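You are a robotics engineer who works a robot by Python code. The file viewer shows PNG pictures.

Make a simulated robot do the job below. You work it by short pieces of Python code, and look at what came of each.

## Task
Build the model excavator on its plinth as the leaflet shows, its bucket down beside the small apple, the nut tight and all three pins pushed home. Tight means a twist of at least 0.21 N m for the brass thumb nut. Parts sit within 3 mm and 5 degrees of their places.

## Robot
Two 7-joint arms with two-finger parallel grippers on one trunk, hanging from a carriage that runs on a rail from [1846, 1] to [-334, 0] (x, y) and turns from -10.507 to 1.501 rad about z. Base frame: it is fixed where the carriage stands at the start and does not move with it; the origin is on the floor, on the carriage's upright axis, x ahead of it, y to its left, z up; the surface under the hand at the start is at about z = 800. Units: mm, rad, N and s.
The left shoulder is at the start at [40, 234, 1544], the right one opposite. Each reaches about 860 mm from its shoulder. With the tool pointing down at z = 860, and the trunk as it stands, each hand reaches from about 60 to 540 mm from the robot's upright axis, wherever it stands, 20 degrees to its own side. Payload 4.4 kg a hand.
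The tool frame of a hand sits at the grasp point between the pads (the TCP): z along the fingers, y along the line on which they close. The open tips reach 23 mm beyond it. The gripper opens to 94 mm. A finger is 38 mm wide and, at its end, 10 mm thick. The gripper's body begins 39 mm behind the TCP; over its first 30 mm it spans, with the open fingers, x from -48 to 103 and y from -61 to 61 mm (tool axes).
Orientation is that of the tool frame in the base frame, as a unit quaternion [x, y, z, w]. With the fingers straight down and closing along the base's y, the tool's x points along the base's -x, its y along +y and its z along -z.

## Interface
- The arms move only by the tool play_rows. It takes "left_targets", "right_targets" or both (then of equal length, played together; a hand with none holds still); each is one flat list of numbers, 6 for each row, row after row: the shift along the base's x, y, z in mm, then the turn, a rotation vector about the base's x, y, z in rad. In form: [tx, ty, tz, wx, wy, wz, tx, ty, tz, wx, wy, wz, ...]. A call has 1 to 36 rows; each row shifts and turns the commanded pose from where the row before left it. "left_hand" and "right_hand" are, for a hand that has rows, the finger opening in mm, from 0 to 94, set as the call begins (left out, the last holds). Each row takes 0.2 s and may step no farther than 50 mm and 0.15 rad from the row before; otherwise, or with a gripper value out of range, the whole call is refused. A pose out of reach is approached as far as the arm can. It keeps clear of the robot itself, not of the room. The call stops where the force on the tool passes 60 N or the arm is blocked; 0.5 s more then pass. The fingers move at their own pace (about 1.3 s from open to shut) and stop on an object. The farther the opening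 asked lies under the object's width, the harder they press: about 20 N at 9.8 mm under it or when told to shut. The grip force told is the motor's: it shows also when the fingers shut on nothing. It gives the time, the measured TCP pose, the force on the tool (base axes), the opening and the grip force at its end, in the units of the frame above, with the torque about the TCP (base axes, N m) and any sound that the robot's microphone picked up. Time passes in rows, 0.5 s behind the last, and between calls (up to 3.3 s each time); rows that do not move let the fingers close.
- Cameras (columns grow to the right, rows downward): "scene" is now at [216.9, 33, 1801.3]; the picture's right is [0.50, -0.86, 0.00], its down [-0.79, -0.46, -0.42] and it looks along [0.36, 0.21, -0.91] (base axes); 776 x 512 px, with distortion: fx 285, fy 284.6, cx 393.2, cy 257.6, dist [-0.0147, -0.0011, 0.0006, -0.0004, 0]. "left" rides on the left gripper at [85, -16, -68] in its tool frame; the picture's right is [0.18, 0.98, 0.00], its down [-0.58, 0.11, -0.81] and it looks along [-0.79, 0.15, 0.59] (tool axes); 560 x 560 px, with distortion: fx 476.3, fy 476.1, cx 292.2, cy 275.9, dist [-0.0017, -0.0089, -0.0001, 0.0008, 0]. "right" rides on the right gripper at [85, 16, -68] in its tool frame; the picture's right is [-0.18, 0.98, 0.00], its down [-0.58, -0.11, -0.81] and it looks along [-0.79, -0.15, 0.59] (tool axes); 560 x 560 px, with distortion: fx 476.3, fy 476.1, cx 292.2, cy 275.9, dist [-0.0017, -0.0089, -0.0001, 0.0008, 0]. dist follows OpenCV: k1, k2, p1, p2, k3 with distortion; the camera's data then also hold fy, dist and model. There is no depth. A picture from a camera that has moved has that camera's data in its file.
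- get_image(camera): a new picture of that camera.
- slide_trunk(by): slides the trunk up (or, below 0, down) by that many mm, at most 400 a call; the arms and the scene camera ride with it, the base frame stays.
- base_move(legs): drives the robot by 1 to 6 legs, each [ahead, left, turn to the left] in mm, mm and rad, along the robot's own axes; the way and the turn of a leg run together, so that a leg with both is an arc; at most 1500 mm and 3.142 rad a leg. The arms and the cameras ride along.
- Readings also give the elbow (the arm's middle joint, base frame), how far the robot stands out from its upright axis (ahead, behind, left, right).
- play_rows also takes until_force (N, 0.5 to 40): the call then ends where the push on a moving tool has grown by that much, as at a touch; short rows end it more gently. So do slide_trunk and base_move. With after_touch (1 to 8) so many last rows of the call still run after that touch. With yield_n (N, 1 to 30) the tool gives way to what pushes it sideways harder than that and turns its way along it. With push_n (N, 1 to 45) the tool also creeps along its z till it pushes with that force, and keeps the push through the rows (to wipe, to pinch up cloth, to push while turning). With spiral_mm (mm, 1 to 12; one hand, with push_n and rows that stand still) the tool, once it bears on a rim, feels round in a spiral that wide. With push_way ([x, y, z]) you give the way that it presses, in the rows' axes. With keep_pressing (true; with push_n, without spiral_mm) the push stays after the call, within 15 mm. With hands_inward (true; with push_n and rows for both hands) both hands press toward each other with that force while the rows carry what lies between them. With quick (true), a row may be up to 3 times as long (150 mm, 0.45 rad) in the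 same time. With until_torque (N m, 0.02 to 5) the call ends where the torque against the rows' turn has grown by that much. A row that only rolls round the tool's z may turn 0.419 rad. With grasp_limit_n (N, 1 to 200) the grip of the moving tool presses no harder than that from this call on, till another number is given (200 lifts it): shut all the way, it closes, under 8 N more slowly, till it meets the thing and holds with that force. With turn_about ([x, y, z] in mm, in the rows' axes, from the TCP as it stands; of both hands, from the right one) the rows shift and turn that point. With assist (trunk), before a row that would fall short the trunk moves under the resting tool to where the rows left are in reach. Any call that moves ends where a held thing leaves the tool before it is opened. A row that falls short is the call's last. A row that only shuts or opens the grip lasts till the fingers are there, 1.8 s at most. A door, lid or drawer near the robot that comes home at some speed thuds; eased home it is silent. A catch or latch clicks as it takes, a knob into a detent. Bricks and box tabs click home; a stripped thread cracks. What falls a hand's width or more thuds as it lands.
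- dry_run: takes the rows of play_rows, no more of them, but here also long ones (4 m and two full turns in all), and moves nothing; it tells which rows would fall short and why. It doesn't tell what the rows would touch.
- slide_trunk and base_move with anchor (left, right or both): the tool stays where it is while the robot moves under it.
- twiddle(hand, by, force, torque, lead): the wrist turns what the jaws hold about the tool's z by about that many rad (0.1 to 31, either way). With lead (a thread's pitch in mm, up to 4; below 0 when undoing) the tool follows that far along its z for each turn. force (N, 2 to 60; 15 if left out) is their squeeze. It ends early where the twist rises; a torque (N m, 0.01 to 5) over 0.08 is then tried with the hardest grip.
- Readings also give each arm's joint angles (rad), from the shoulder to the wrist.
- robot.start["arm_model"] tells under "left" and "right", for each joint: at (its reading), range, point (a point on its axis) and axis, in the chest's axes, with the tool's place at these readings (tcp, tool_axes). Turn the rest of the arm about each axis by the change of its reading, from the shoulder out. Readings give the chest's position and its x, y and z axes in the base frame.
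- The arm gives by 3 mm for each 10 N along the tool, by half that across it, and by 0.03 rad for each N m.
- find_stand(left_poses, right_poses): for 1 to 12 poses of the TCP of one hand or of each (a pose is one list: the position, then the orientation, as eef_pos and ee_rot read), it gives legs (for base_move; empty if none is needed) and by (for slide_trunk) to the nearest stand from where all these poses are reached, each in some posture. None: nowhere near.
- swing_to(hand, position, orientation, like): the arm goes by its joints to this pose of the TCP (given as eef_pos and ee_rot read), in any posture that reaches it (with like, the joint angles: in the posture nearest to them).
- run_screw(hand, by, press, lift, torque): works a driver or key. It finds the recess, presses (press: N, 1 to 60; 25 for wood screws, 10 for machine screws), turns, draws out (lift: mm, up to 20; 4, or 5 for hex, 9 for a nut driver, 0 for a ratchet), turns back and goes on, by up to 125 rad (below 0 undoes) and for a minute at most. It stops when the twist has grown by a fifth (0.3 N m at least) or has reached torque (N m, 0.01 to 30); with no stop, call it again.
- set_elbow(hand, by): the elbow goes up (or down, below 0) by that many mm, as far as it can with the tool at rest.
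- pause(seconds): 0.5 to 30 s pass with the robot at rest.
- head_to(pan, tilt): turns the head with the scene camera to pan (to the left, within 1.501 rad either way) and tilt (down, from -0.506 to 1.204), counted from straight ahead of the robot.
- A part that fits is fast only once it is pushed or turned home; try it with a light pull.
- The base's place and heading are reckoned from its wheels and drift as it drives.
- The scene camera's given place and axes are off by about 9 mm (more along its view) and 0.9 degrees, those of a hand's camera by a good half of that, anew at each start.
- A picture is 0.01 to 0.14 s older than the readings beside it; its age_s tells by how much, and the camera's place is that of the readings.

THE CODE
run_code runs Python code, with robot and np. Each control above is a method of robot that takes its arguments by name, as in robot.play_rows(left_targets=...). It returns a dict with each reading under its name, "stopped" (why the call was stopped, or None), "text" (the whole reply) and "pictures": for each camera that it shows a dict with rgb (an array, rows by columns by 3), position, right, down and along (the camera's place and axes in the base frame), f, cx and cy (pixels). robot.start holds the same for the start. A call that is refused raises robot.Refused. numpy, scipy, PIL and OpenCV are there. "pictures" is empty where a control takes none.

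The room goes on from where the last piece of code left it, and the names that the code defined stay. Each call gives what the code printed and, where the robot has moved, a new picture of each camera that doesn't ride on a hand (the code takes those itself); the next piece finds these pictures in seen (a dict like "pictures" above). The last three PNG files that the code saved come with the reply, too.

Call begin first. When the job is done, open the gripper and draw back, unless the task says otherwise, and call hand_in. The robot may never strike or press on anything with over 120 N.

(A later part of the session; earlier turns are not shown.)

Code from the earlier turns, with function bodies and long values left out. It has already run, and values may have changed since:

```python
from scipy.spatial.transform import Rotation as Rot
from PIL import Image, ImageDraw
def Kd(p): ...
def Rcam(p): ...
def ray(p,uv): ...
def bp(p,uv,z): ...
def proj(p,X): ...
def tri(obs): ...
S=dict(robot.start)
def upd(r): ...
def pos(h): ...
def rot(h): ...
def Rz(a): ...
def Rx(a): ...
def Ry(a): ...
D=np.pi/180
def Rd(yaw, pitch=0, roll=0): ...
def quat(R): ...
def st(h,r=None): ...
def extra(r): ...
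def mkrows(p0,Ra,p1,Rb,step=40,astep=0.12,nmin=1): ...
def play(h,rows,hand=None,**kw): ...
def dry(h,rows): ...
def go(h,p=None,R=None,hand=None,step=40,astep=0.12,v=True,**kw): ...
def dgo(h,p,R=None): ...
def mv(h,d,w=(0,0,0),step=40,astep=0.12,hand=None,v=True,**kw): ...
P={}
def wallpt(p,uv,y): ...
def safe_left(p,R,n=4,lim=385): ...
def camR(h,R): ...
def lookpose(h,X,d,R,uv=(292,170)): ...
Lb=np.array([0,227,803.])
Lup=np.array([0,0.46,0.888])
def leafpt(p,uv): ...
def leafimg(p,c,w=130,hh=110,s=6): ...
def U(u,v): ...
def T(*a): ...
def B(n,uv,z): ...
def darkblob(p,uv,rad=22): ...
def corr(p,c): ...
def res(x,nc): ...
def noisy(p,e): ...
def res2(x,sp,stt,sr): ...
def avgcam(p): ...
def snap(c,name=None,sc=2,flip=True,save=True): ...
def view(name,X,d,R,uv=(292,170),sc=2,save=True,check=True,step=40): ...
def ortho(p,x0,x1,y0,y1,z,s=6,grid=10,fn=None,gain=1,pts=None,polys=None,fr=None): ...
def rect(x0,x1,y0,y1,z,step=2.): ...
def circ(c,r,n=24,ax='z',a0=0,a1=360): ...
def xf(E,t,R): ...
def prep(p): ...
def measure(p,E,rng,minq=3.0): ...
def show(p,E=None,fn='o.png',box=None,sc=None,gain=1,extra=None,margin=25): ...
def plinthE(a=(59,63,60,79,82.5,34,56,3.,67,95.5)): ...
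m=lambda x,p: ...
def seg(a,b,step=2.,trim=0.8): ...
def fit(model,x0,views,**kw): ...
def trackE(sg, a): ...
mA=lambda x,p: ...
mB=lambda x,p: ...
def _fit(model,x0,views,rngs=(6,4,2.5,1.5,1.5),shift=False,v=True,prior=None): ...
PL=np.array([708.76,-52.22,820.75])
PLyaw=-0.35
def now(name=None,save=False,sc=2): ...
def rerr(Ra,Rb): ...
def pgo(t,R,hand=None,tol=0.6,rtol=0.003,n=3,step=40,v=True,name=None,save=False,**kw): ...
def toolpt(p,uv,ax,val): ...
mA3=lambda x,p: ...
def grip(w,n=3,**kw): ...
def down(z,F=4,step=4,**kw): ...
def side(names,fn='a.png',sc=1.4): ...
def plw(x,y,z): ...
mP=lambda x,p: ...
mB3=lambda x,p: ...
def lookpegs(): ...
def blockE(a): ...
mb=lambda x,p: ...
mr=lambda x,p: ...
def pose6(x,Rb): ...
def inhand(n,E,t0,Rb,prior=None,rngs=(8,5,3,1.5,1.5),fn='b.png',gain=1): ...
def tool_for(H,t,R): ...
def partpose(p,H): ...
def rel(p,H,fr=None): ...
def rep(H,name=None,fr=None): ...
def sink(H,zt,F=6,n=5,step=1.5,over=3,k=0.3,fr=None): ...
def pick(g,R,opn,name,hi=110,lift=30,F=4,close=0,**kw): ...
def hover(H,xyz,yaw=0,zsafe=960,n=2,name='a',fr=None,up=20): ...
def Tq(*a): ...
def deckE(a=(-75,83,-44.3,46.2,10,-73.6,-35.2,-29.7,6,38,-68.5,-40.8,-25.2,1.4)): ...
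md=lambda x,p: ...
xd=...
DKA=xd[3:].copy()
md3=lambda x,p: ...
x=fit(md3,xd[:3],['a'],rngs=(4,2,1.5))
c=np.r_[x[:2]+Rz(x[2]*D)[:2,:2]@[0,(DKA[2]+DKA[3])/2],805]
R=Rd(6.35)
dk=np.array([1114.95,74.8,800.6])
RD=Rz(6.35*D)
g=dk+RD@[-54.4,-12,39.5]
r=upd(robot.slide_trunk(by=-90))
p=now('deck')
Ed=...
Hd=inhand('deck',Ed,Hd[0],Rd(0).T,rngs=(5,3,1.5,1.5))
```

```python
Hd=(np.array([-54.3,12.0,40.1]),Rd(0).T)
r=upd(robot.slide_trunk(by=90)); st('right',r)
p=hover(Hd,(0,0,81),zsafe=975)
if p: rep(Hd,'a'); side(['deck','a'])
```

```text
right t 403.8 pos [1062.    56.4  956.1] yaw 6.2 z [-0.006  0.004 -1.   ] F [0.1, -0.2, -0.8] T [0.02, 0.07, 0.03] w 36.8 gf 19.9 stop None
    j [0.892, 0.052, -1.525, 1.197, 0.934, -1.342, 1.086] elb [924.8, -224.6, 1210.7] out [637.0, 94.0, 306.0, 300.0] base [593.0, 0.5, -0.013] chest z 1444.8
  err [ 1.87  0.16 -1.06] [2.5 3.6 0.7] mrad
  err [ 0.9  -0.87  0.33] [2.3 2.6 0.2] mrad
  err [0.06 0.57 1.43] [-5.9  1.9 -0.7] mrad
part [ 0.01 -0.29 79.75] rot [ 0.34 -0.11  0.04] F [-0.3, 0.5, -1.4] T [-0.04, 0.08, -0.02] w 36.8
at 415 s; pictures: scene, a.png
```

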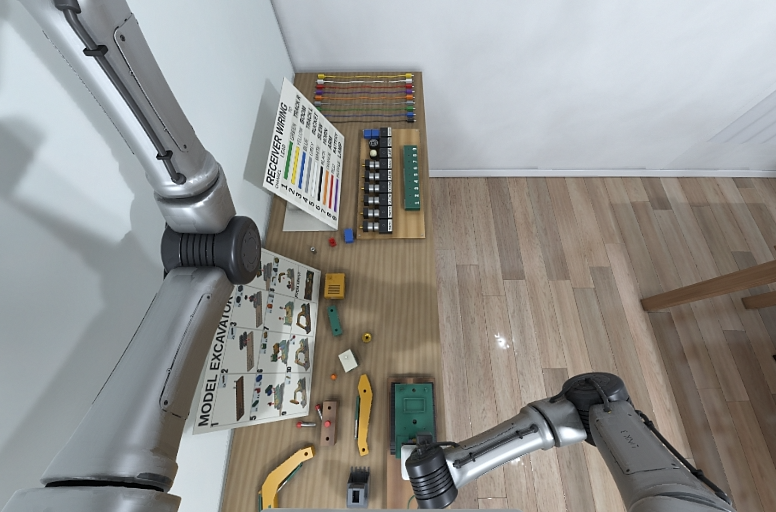

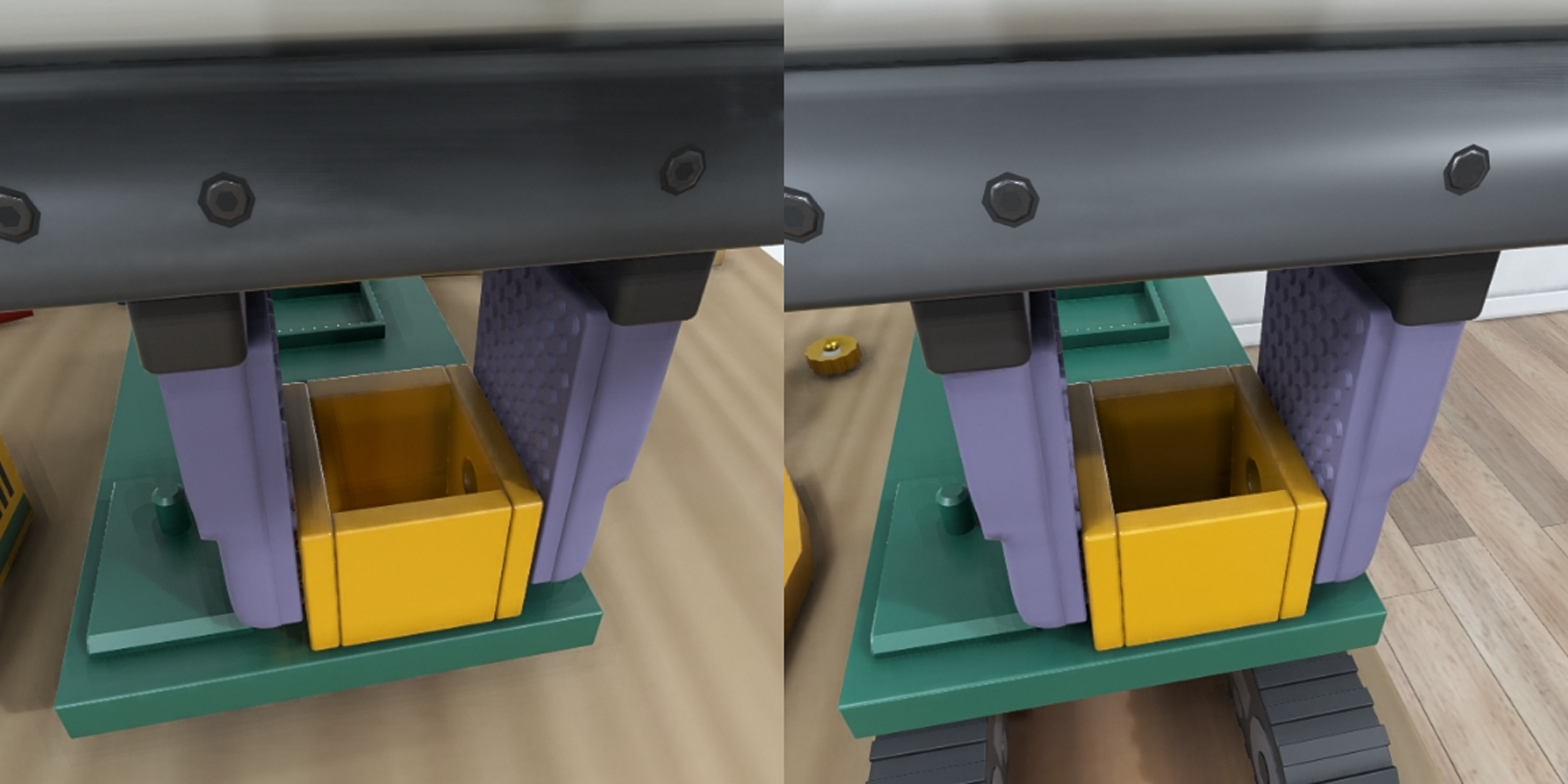

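```python
p=sink(Hd,52,F=3,n=2,step=1.0,over=2)
side(['deck','a'])
```

```text
stopped part [-0.48  0.46 52.34] rot [ 0.38 -0.16  0.04] F [-1.0, 0.8, 1.1] T [0.02, 0.03, -0.03] w 36.8
at 423 s; pictures: scene, a.png
```

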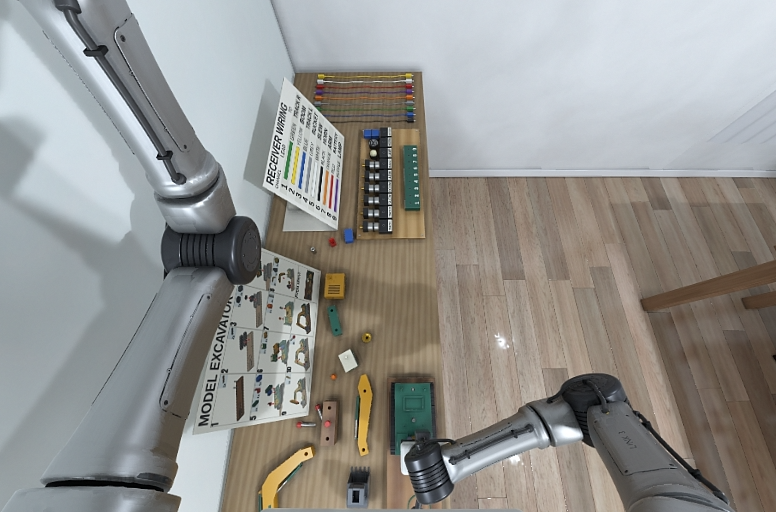

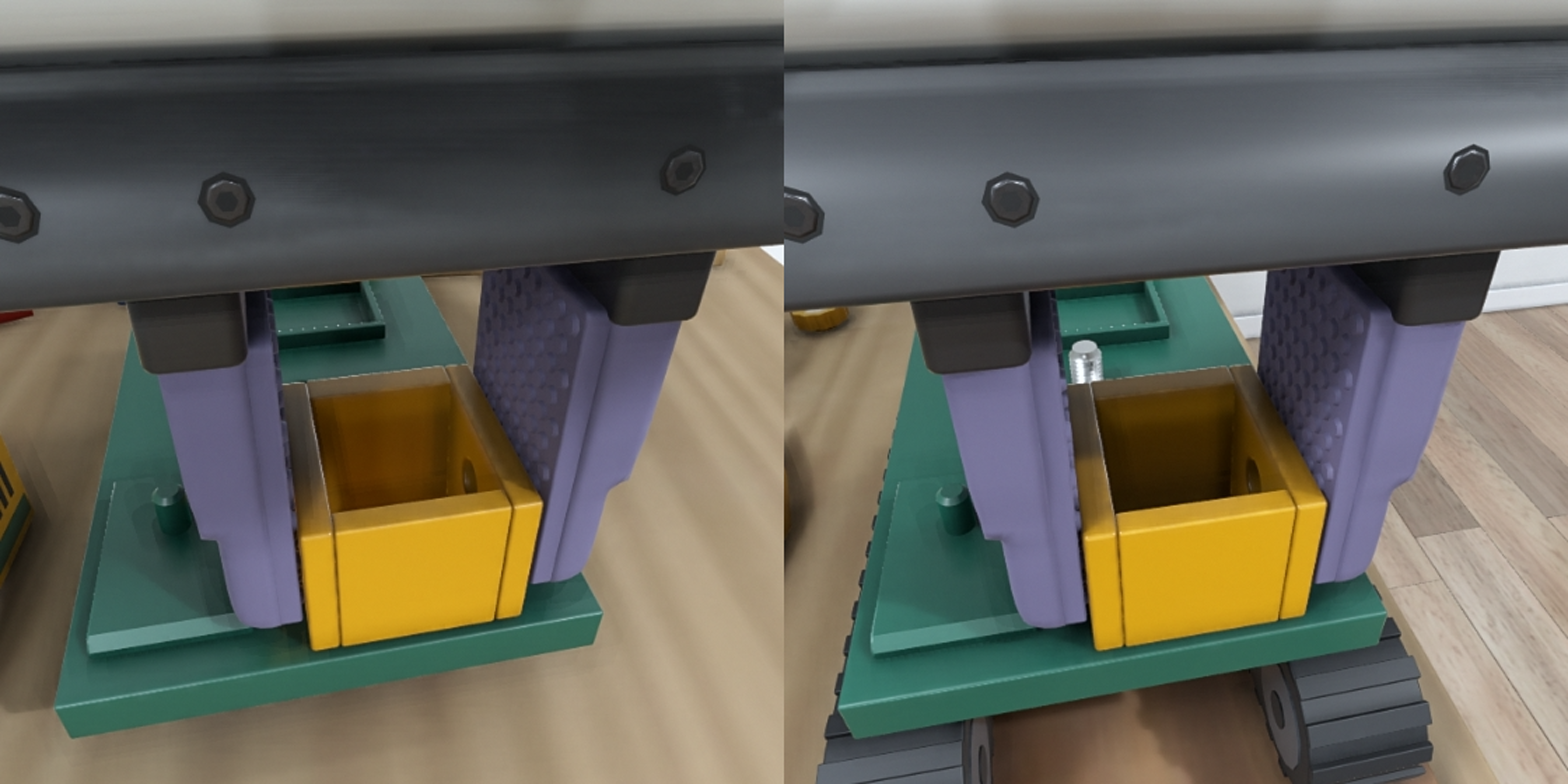

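```python
grip(45)
mv('right',(0,0,30),step=5,v=False); mv('right',(0,0,50),v=False); grip(94,1)
view('e1',PL+[0,0,62],250,Rd(100,-10))
view('e2',PL+[0,0,62],240,Rd(10,-30),save=False)
view('n1',(912,72,808),200,Rd(10,-5),save=False)
view('n2',(912,72,808),200,Rd(100,-20),save=False)
side(['n1','n2'])
md=lambda x,p: xf(deckE(DKA),x[:3],Rz(x[3]*D))
x=fit(md,np.r_[PL+[0,0,52],PLyaw],['e1','e2'],shift=True,rngs=(3,2,1.5))
```

```text
right t 424.1 pos [653.4 -63.3 913.1] yaw -0.3 z [ 0.004  0.006 -1.   ] F [1.0, -0.4, 0.1] T [0.03, -0.02, 0.03] w 44.8 gf 0.0 stop None
    j [0.401, 0.45, -1.963, 2.087, 0.206, -1.522, 1.918] elb [759.2, -373.4, 1119.8] out [637.0, 94.0, 306.0, 445.0] base [593.0, 0.5, -0.013] chest z 1445.4
   >> right joints allow a turn about the tool's z of: [2.618, -5.585]
right t 427.6 pos [654.7 -65.7 992.5] yaw -0.3 z [ 0.     0.004 -1.   ] F [-1.0, -0.4, 0.1] T [0.0, -0.02, 0.03] w 93.5 gf 0.0 stop None
    j [0.422, 0.454, -1.923, 2.33, 0.251, -1.758, 1.943] elb [764.4, -373.0, 1122.6] out [637.0, 94.0, 306.0, 445.0] base [593.0, 0.5, -0.013] chest z 1445.6
   >> right joints allow a turn about the tool's z of: [2.618, -5.76]
e1 [ 703.843 -108.919 1014.248]
e2 [ 702.274  -39.923 1015.814]
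n1 [875.672  72.305 897.424]
n2 [904.346  57.699 897.535]
fit [709.073 -52.421 872.315  -0.221] n 638 inl 0.87 med 0.26 ('shifts', [[-0.22, 0.05, 0.23], [0.22, -0.05, -0.23]])
at 441 s; pictures: scene, e1.png, a.png
```

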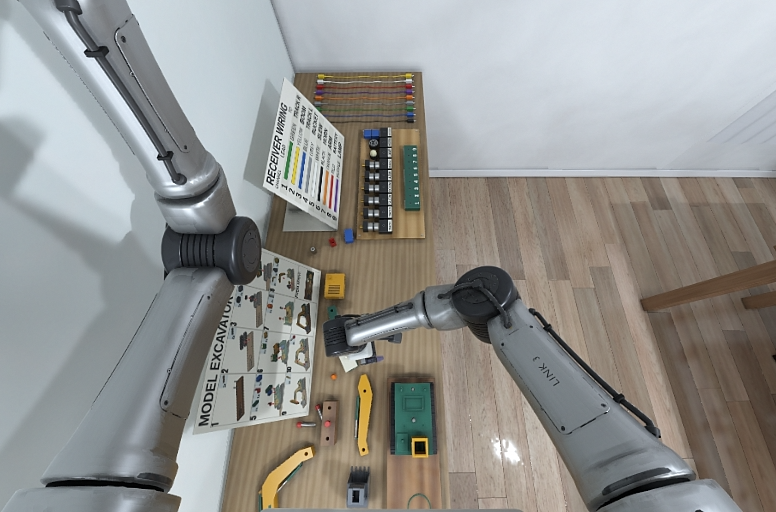

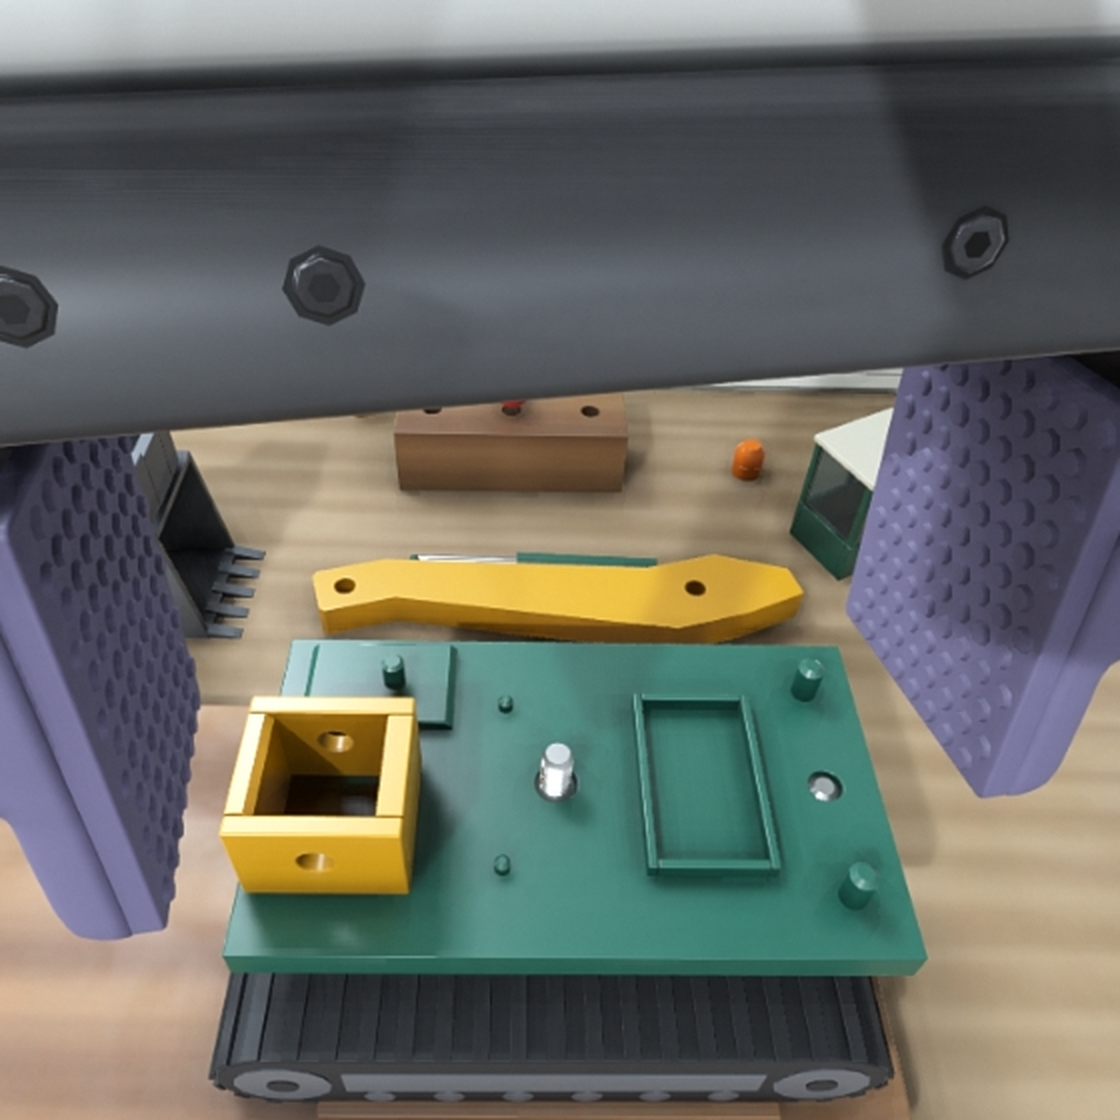

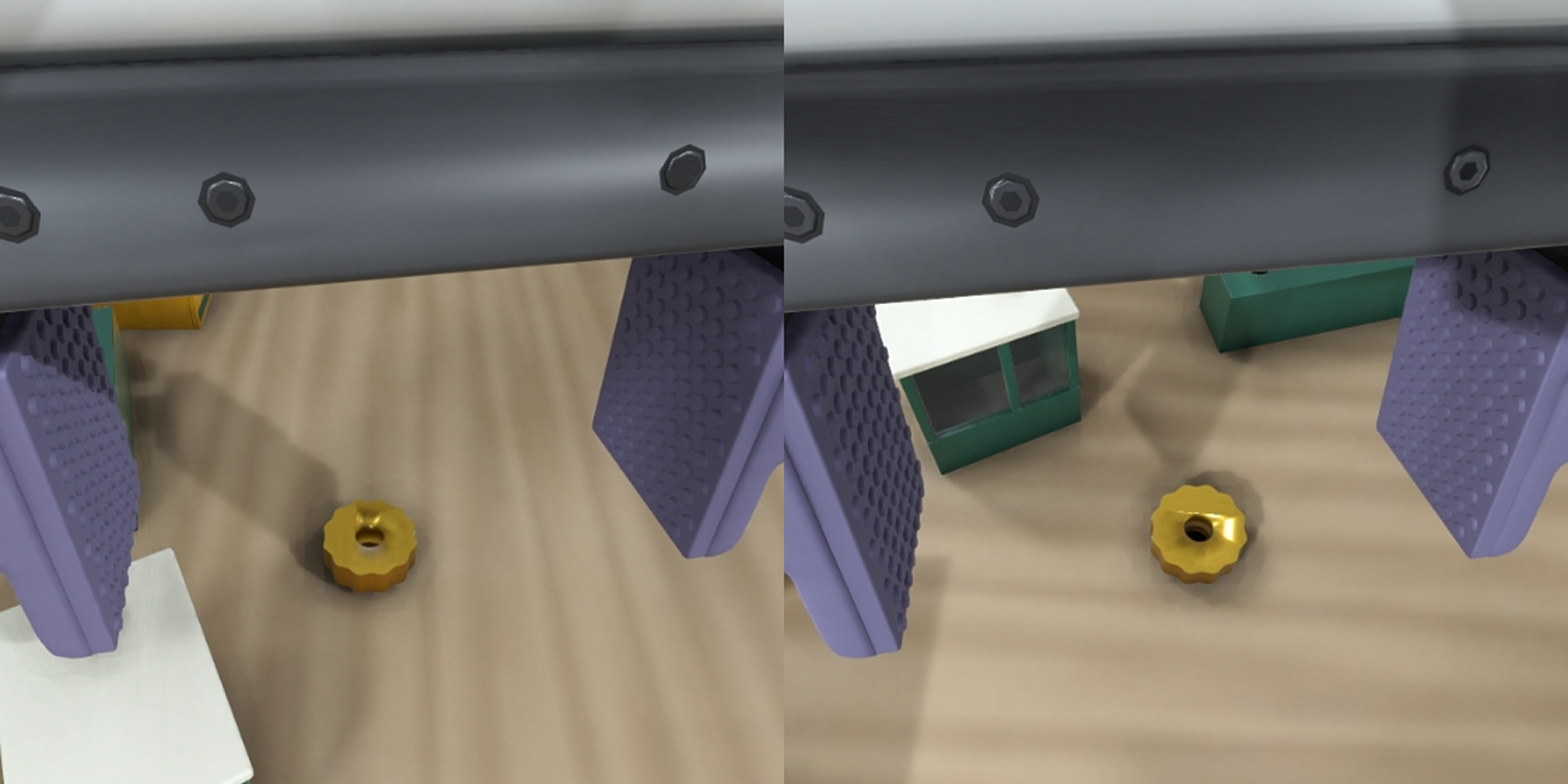

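```python
DK=np.array([709.0,-52.35,872.6]); DKyaw=-0.25; FD=(DK,Rz(DKyaw*D))
OBS={'table':(-300,2100,-135,440,801),'plinth':(370,806,-120,17,826),'tracks':(622,796,-112,8,856),'deck':(632,795,-99,-4,897),'socket':(633,676,-84,-44,912),
'cab':(825,905,135,205,872),'cw':(895,1010,145,205,836),'hood':(1015,1110,150,215,853),'seat':(1190,1240,185,220,840),'bat':(1205,1280,130,170,830),'exh':(1165,1200,245,285,840),
'beacon':(785,812,160,185,823),'pinblock':(625,750,150,200,865),'pins':(655,735,190,275,818),'stick':(600,812,50,105,820),'bucket':(495,590,55,120,880),'apple':(380,450,45,115,860),'boom':(375,640,205,345,830),
'recv':(1230,1800,-130,125,860),'leaf2':(1255,1700,180,420,1100),'gear':(-100,320,-130,380,880)}
def handpts(w):
    pts=[(x,s*y,z) for x in(-19,0,19) for s in(-1,1) for y,z in((w/2,22.6),(w/2+10,22.6),(w/2+13,0),(w/2+15,-28))]
    pts+=[(x,y,z) for x in(-48,-20,20,60,103) for y in(-61,-30,0,30,61) for z in(-39,-69)]
    pts+=[(65*np.cos(a),65*np.sin(a),z) for a in np.arange(0,6.28,.52) for z in(-100,-160,-225)]
    return np.array(pts,float)
def clear(t,R,w=None,skip=(),extra=None):
    X=handpts(S['right_grip_width'] if w is None else w)
    if extra is not None: X=np.vstack([X,extra])
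    X=X@R.T+t; best=(1e9,None)
    for k,b in OBS.items():
        if k in skip: continue
        z0=b[5] if len(b)>5 else -1e4
        d=np.linalg.norm(np.c_[np.maximum(0,np.maximum(b[0]-X[:,0],X[:,0]-b[1])),np.maximum(0,np.maximum(b[2]-X[:,1],X[:,1]-b[3])),np.maximum(0,np.maximum(X[:,2]-b[4],z0-X[:,2]))],axis=1).min()
        if d<best[0]: best=(round(d,1),k)
    # leaflet (leaning board) and wall
    s=(X-Lb)@np.array([0,-0.888,0.46]); u=(X-Lb)@Lup
    d=np.linalg.norm(np.c_[np.maximum(0,s),np.maximum(0,u-325),np.maximum(0,np.maximum(712-X[:,0],X[:,0]-1140))],axis=1).min()
    if d<best[0] and 'leaf' not in skip: best=(round(d,1),'leaf')
    d=445-X[:,1].max()
    if d<best[0]: best=(round(d,1),'wall')
    return best
def pathclear(t,R,t0=None,Ra=None,**kw):
    t0=pos('right') if t0 is None else np.array(t0); Ra=rot('right') if Ra is None else Ra; w=rerr(Ra,R); t=np.array(t,float)
    n=max(3,int(np.linalg.norm(t-t0)/8+np.linalg.norm(w)/0.07))
    return min((clear(t0+(t-t0)*s,Rot.from_rotvec(w*s).as_matrix()@Ra,**kw) for s in np.linspace(0,1,n+1)[1:]),key=lambda a:a[0])
def view(name,X,d,R,uv=(292,170),sc=2,save=True,step=40,minc=18):
    t=lookpose('right',X,d,R,uv)
    c=pathclear(t,R)
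    if c[0]<minc: print(name,t,'too close',c); return None
    txt=dry('right',mkrows(pos('right'),rot('right'),t,R,45,0.14)[:36])
    if 'every row' not in txt: print(name,t,txt); return None
    r=go('right',t,R,v=False,step=step)
    p=snap('right',name,sc=sc,flip=True,save=save); print(name,p['tp'],c)
    return p
print(clear(pos('right'),rot('right')))
X=T('n1',(370/0.7,537/0.7),'n2',((1198-784)/0.7,528/0.7))
a=ortho('n1',X[0]-25,X[0]+25,X[1]-25,X[1]+25,X[2],14,5,None,pts=[(X[0],X[1],14),(X[0],X[1],4)]);b=ortho('n2',X[0]-25,X[0]+25,X[1]-25,X[1]+25,X[2],14,5,None,pts=[(X[0],X[1],14),(X[0],X[1],4)])
Image.fromarray(np.hstack([a,b])).save('a.png'); NUT=X
```

```text
(np.float64(49.8), 'cab')
[917.224  76.355 812.57 ] [0.2, 0.3]
at 441 s; pictures: a.png
```

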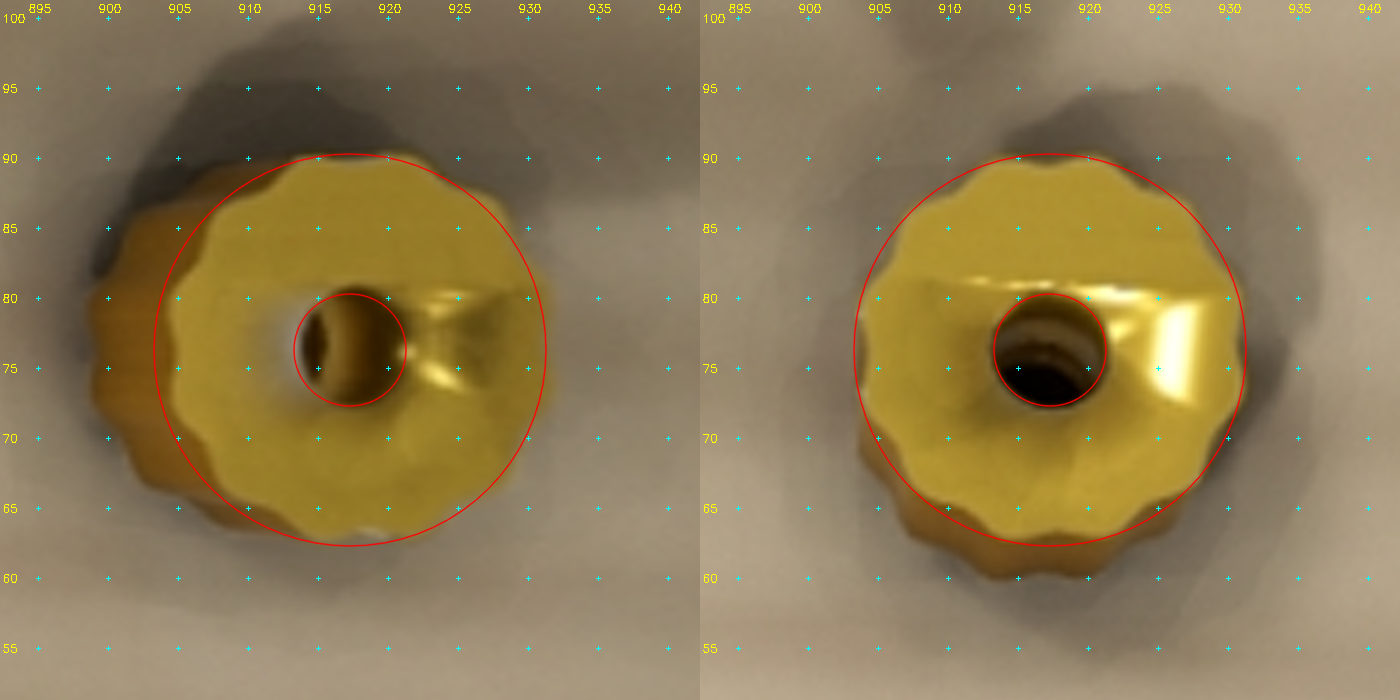

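```python
go('right',(917,60,940),Rd(90),hand=40,v=False)
pick((917.4,76.5,825.3),Rd(90),40,'nut',hi=80)
p=P['nut']; print(p['tR'].T@(np.array([917.4,76.5,800.6])-P['nut_g']['tp']))
show('nut',None,'a.png',box=(300,450,850,1000));
```

```text
err [-1.19 -0.52 -0.26] [-9.8 -0.3 -4.1] mrad
  err [ 0.41  1.63 -0.03] [ 1.3 -1.   4.7] mrad
  err [ 0.3  -0.37  0.63] [ 0.4 -0.9 -3.2] mrad
right t 453.6 pos [917.   76.6 824.1] yaw 90.2 z [-0.001  0.001 -1.   ] F [0.0, 0.4, 0.6] T [0.0, -0.01, 0.0] w 26.4 gf 20.3 stop None
    j [0.817, -0.066, -2.04, 1.131, 0.935, -0.986, -0.003] elb [894.2, -184.9, 1182.1] out [637.0, 94.0, 306.0, 297.0] base [593.0, 0.5, -0.013] chest z 1446.4
   >> right joints allow a turn about the tool's z of: [3.665, -3.142]
at grip [-0.239  0.365 -0.684]
F [-0.3, -0.3, -0.2] [-0.01, 0.01, 0.03] w 26.4
[ 0.331 -0.26  24.016]
at 456 s; pictures: scene, a.png
```

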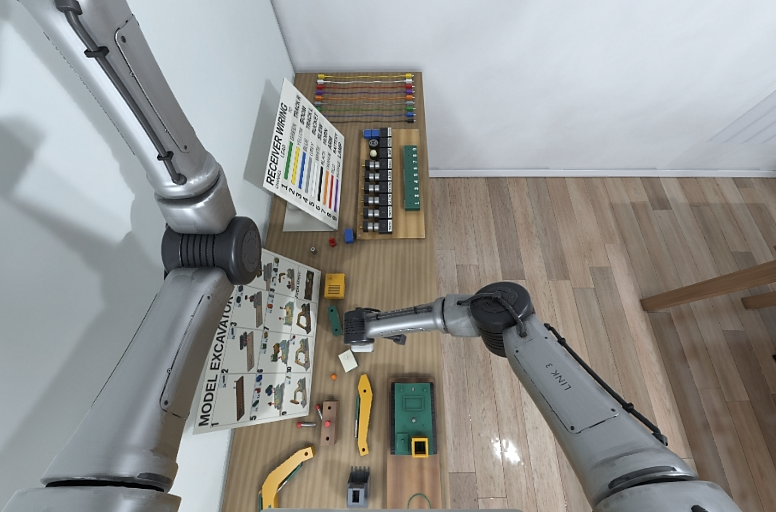

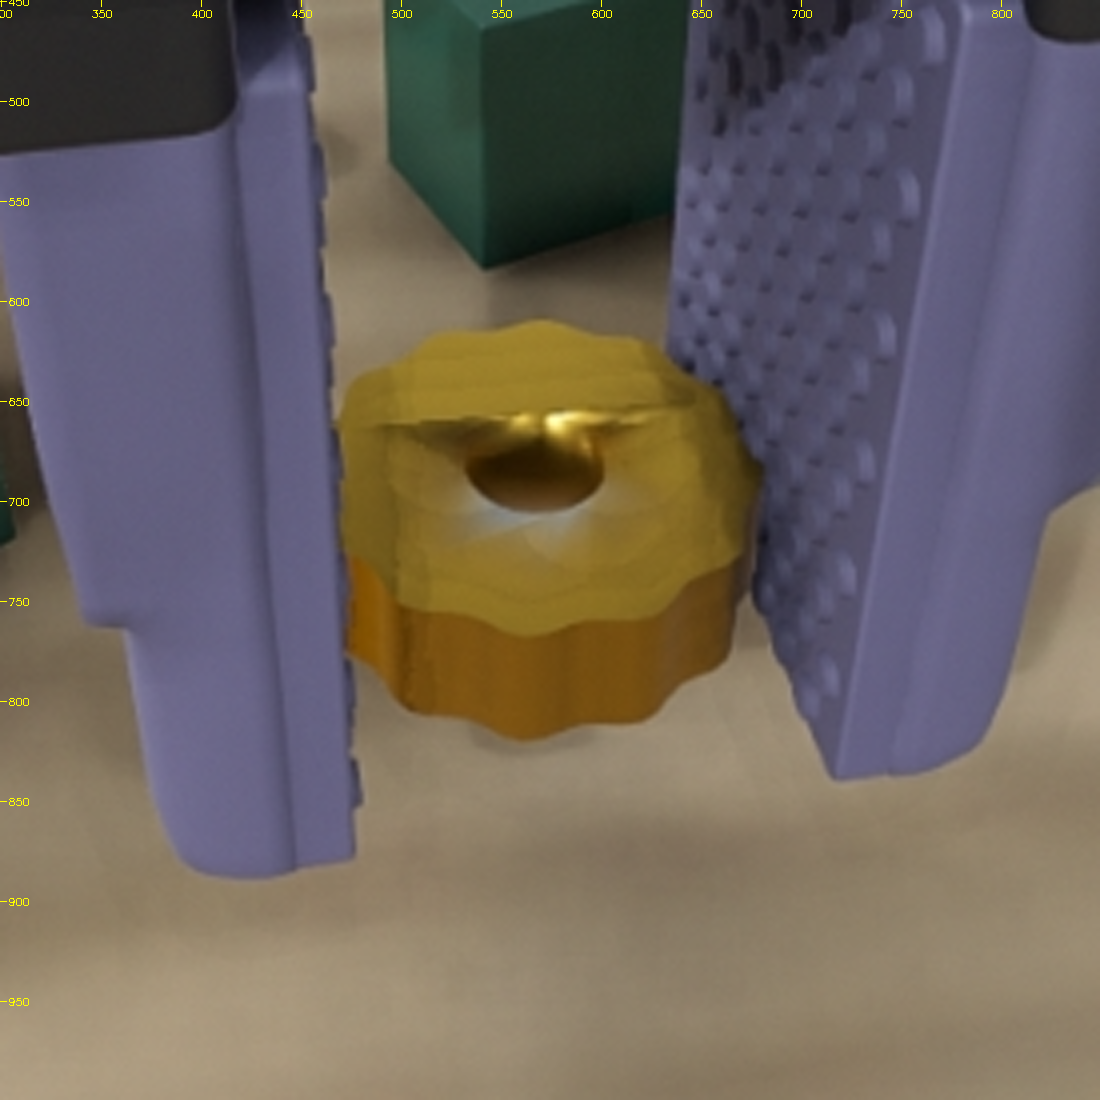

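```python
print(toolpt('nut',(567,684),2,12.0), toolpt('nut',(562,766),2,12.0),toolpt('nut',(562,819),2,24.0),toolpt('nut',(571,610),2,12.0))
c=toolpt('nut',(567,684),2,12.0)
Hn=(np.array([c[0],0,24.0]),Rd(180).T)
p=hover(Hn,(0,0,82),zsafe=985)
if p: rep(Hn,'a'); st('right'); show('a',None,'a.png',box=(0,330,1120,1120))
```

```text
[-0.414 -0.181 12.   ] [12.591  3.187 12.   ] [10.419  2.571 24.   ] [-14.629  -3.792  12.   ]
  err [ 0.42 -0.56 -1.2 ] [-1.5 -2.3 -1.1] mrad
  err [-0.71 -1.19 -1.74] [-2.   7.4 -1.9] mrad
  err [0.42 0.32 1.06] [ 6.5 -1.3 -0.2] mrad
part [-0.45 -0.38 80.94] rot [-0.37  0.07  0.01] F [-0.3, -1.0, 0.3] T [0.0, 0.02, -0.02] w 26.4
right t 468.5 pos [708.6 -52.3 925.9] yaw 179.7 z [-0.002 -0.008 -1.   ] F [-0.3, -1.0, 0.3] T [0.0, 0.02, -0.02] w 26.4 gf 19.9 stop None
    j [0.819, 0.264, -2.257, 2.084, 0.485, -1.375, -0.925] elb [884.8, -313.7, 1177.3] out [637.0, 94.0, 306.0, 383.0] base [593.0, 0.5, -0.013] chest z 1445.5
at 469 s; pictures: scene, a.png
```

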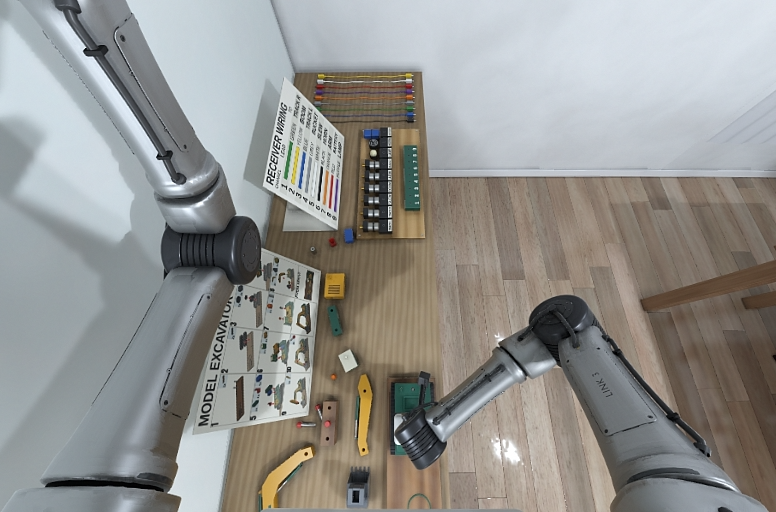

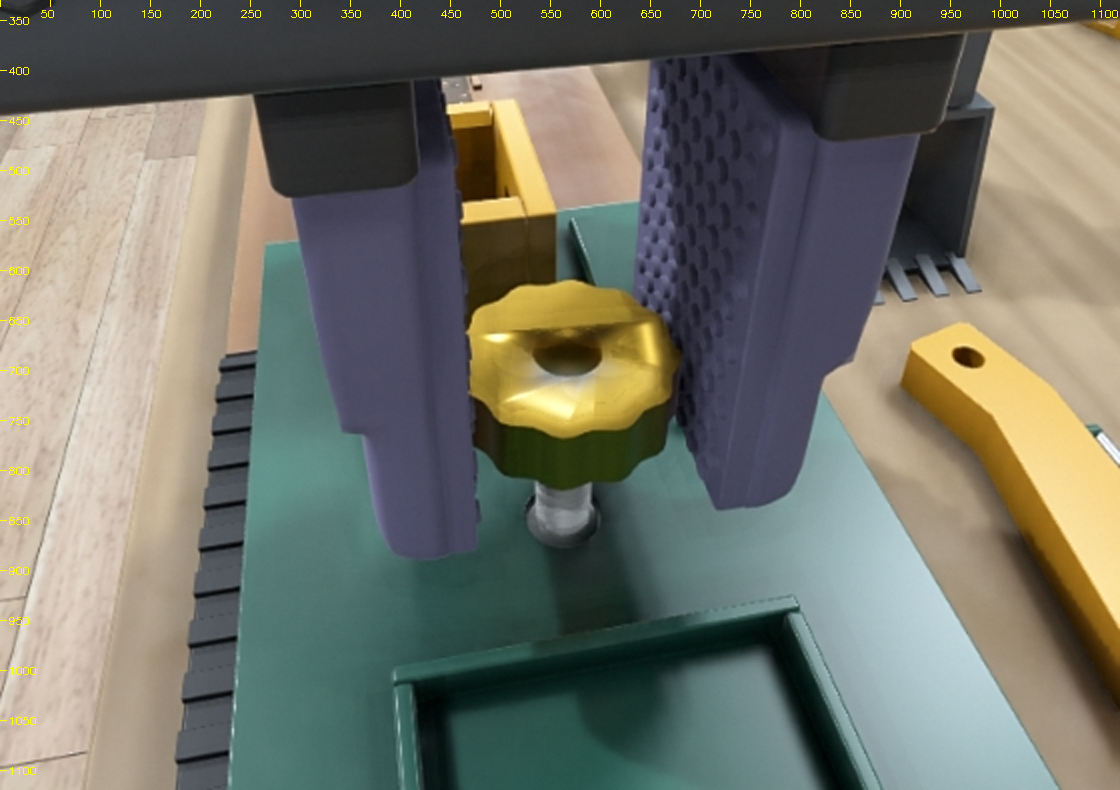

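```python
r=mv('right',(0.3,0.3,0),v=False)
r=mv('right',(0,0,-14),step=0.7,until_force=3,v=False); rep(Hn,'a')
show('a',None,'a.png',box=(300,450,850,1000));
```

```text
right t 472.9 pos [709.  -53.  915.1] yaw 179.7 z [-0.004 -0.008 -1.   ] F [-2.0, -1.2, 0.4] T [-0.03, 0.03, -0.03] w 26.4 gf 20.5 stop stopped in row 18 (right hand): the force on the tool changed by as much as was asked; the commanded pose now lies on the row's line, as far along as the tool got
    j [0.761, 0.293, -2.208, 2.047, 0.461, -1.379, -0.99] elb [868.7, -318.0, 1169.4] out [637.0, 94.0, 306.0, 392.0] base [593.0, 0.5, -0.013] chest z 1445.6
   >> right joints allow a turn about the tool's z of: [5.76, -2.443]
   >> stopped in row 18 (right hand): the force on the tool changed by as much as was asked; the commanded pose now lies on the row's line, as far along as the tool got
part [-0.19 -0.82 70.23] rot [-0.42  0.26 -0.  ] F [-2.0, -1.2, 0.5] T [-0.02, 0.06, 0.02] w 26.4
at 473 s; pictures: scene, a.png
```

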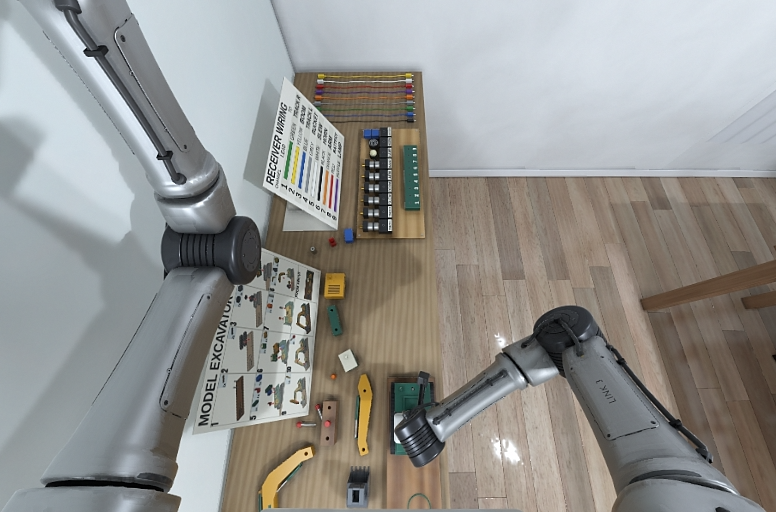

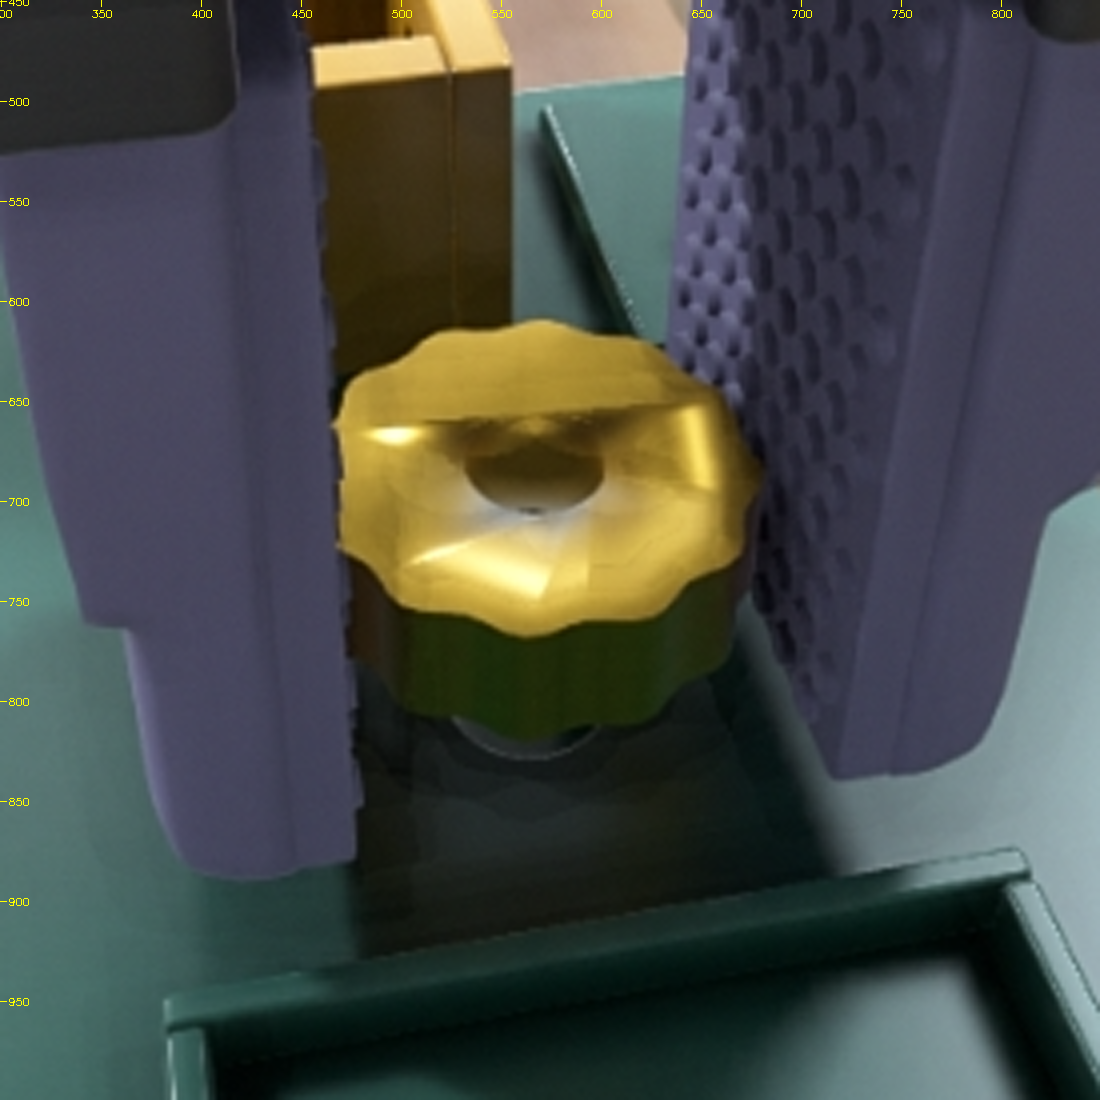

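```python
mv('right',(-0.5,-0.25,0),v=False); rep(Hn)
r=mv('right',(0,0,-3.5),step=0.5,until_force=3,v=False); rep(Hn,'a')
r=upd(robot.pause(seconds=1.5)); print(S['right_force'],S['right_torque'])
```

```text
part [-0.19 -0.82 70.23] rot [-0.42  0.26 -0.  ] F [-2.5, -1.1, -0.5] T [-0.01, 0.08, 0.01] w 26.4
right t 476.3 pos [709.2 -50.2 911.3] yaw 179.7 z [-0.002 -0.008 -1.   ] F [0.9, -0.1, 0.1] T [0.03, 0.0, 0.04] w 26.4 gf 20.5 stop stopped in row 7 (right hand): the force on the tool changed by as much as was asked; the commanded pose now lies on the row's line, as far along as the tool got
    j [0.756, 0.295, -2.211, 2.039, 0.452, -1.372, -0.99] elb [869.1, -322.5, 1166.7] out [637.0, 94.0, 306.0, 392.0] base [593.0, 0.5, -0.013] chest z 1445.6
   >> right joints allow a turn about the tool's z of: [5.76, -2.443]
   >> stopped in row 7 (right hand): the force on the tool changed by as much as was asked; the commanded pose now lies on the row's line, as far along as the tool got
part [-0.72  1.14 66.31] rot [-0.33  0.09 -0.03] F [0.8, -0.4, -0.5] T [0.04, -0.02, -0.02] w 26.4
[-0.3, -0.7, -0.2] [0.02, -0.03, 0.0]
at 478 s; pictures: scene
```

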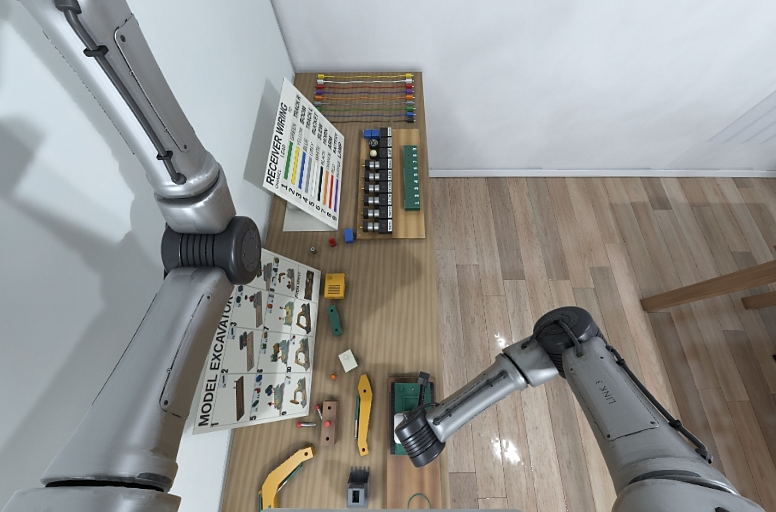

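```python
p=now('a')
def frameE(h=14.5): return np.vstack([rect(21,52.6,-25,25,h),rect(23.3,50.3,-22.7,22.7,h)])
mfr=lambda x,p: xf(np.vstack([rect(x[0],x[1],-x[2],x[2],x[5]),rect(x[0]+x[3],x[1]-x[3],-x[2]+x[3],x[2]-x[3],x[5]),circ((0,0,10),5.4,32),circ((70,0,10),4.45,28)]),dk+[x[4],x[6],0],RD)
xx=fit(mfr,[21,52.6,25,2.3,0,14.5,0],['d1','d2','d4','t3'],shift=True,rngs=(2,1.5,1.5))
show('d1',mfr(xx,0),'b.png')
Eloc=np.vstack([seg((-75,-44.7,10),(0,-44.7,10)),seg((-75,46.8,10),(0,46.8,10)),seg((-75,-44.7,10),(-75,46.8,10)),rect(-73.9,-35,-30.3,6.3,38.2),seg((-35,-30,10),(-35,6.3,10)),seg((-35,6.3,10),(-35,6.3,38)),seg((xx[0],-25,xx[5]),(xx[0],25,xx[5]))])
ml=lambda x,p: xf(Eloc,x,FD[1])
x=fit(ml,DK,['a'],rngs=(5,3,1.5)); print('tool rel deck',FD[1].T@(p['tp']-x)); show('a',ml(x,0),'a.png',box=(0,330,1120,1120));
```

```text
fit [21.086 52.672 25.383  2.278  0.066 14.927  0.047] n 848 inl 0.92 med 0.16 ('shifts', [[0.0, -0.4, -0.22], [0.09, 0.11, 0.1], [0.02, 0.14, -0.07], [-0.11, 0.15, 0.06]])
fit [709.346 -51.256 872.538] n 114 inl 0.87 med 0.22 
tool rel deck [-0.85   0.309 38.521]
at 479 s; pictures: scene, b.png, a.png
```

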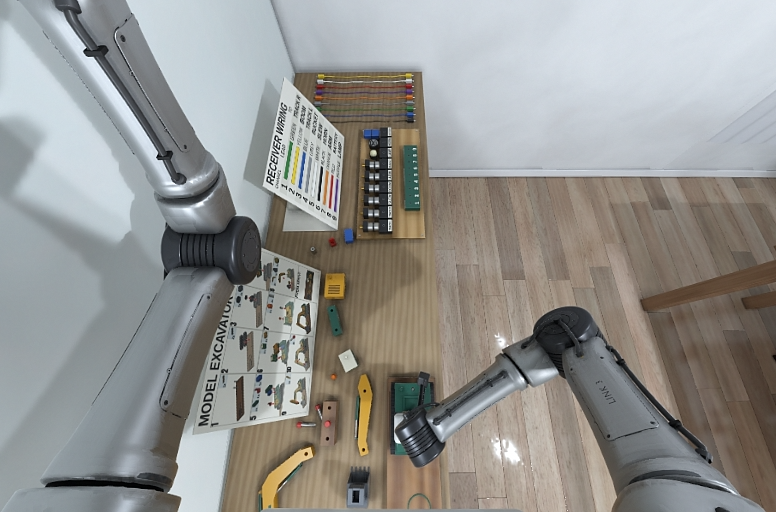

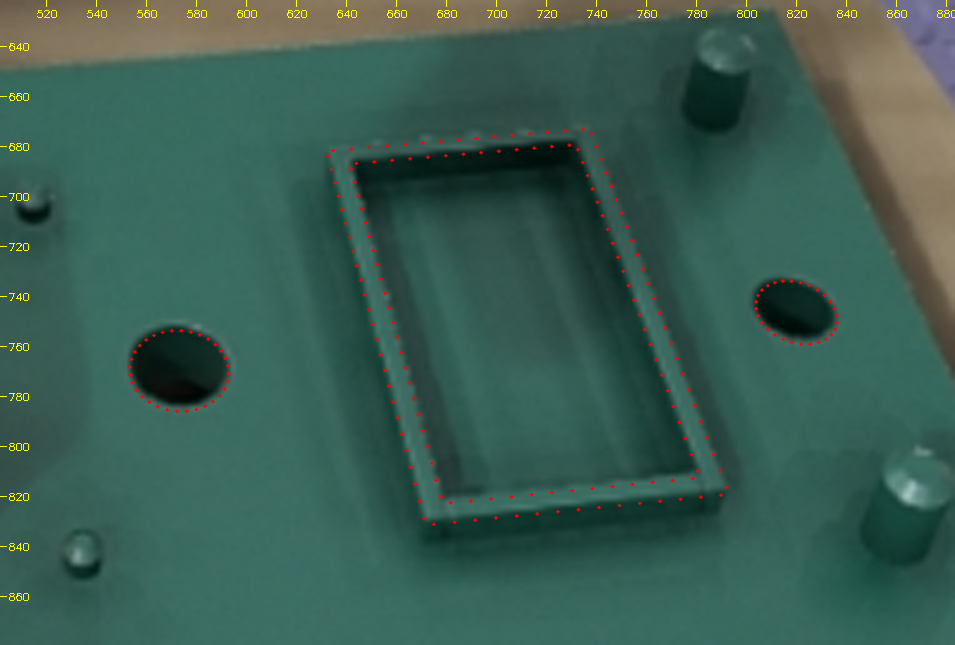

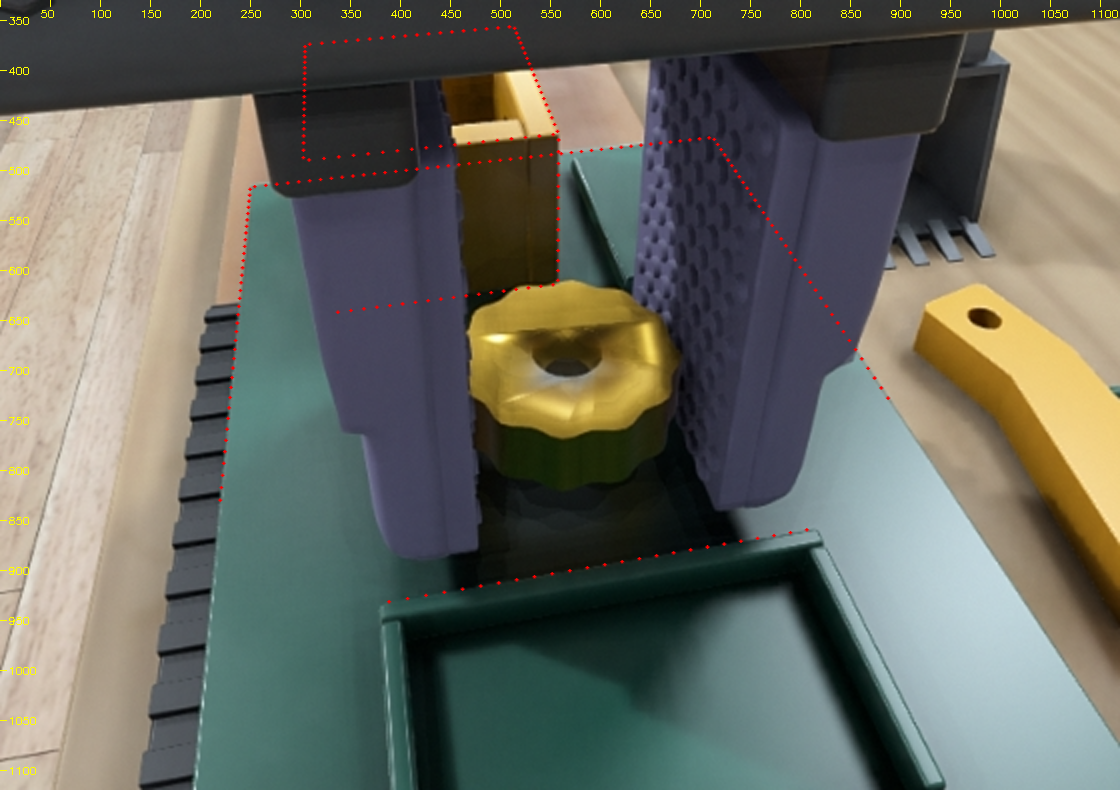

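```python
grip(35)
mv('right',(0,0,25),step=5,v=False)
p=now('m1')
go('right',pos('right')+[0,0,50],hand=94,v=False)
view('m2',DK+[0,0,20],200,Rd(100,25),save=False)
ims=[show(n,np.array([DK+[20,20,0],DK+[-20,-20,35]]),None,sc=6,gain=1.3,margin=50) for n in('m1','m2') if n in P]
for i,im in enumerate(ims): Image.fromarray(im).save('ab'[i]+'.png')
```

```text
right t 479.9 pos [709.3 -50.2 911.3] yaw 179.7 z [-0.002 -0.008 -1.   ] F [-0.4, 0.1, 0.3] T [0.01, 0.02, 0.0] w 35.5 gf 0.2 stop None
    j [0.756, 0.295, -2.211, 2.039, 0.452, -1.372, -0.99] elb [869.1, -322.5, 1166.7] out [637.0, 94.0, 306.0, 392.0] base [593.0, 0.5, -0.013] chest z 1445.6
   >> right joints allow a turn about the tool's z of: [5.76, -2.443]
m2 [ 711.65  -126.755  946.378] (np.float64(31.3), 'deck')
at 487 s; pictures: scene, a.png, b.png
```

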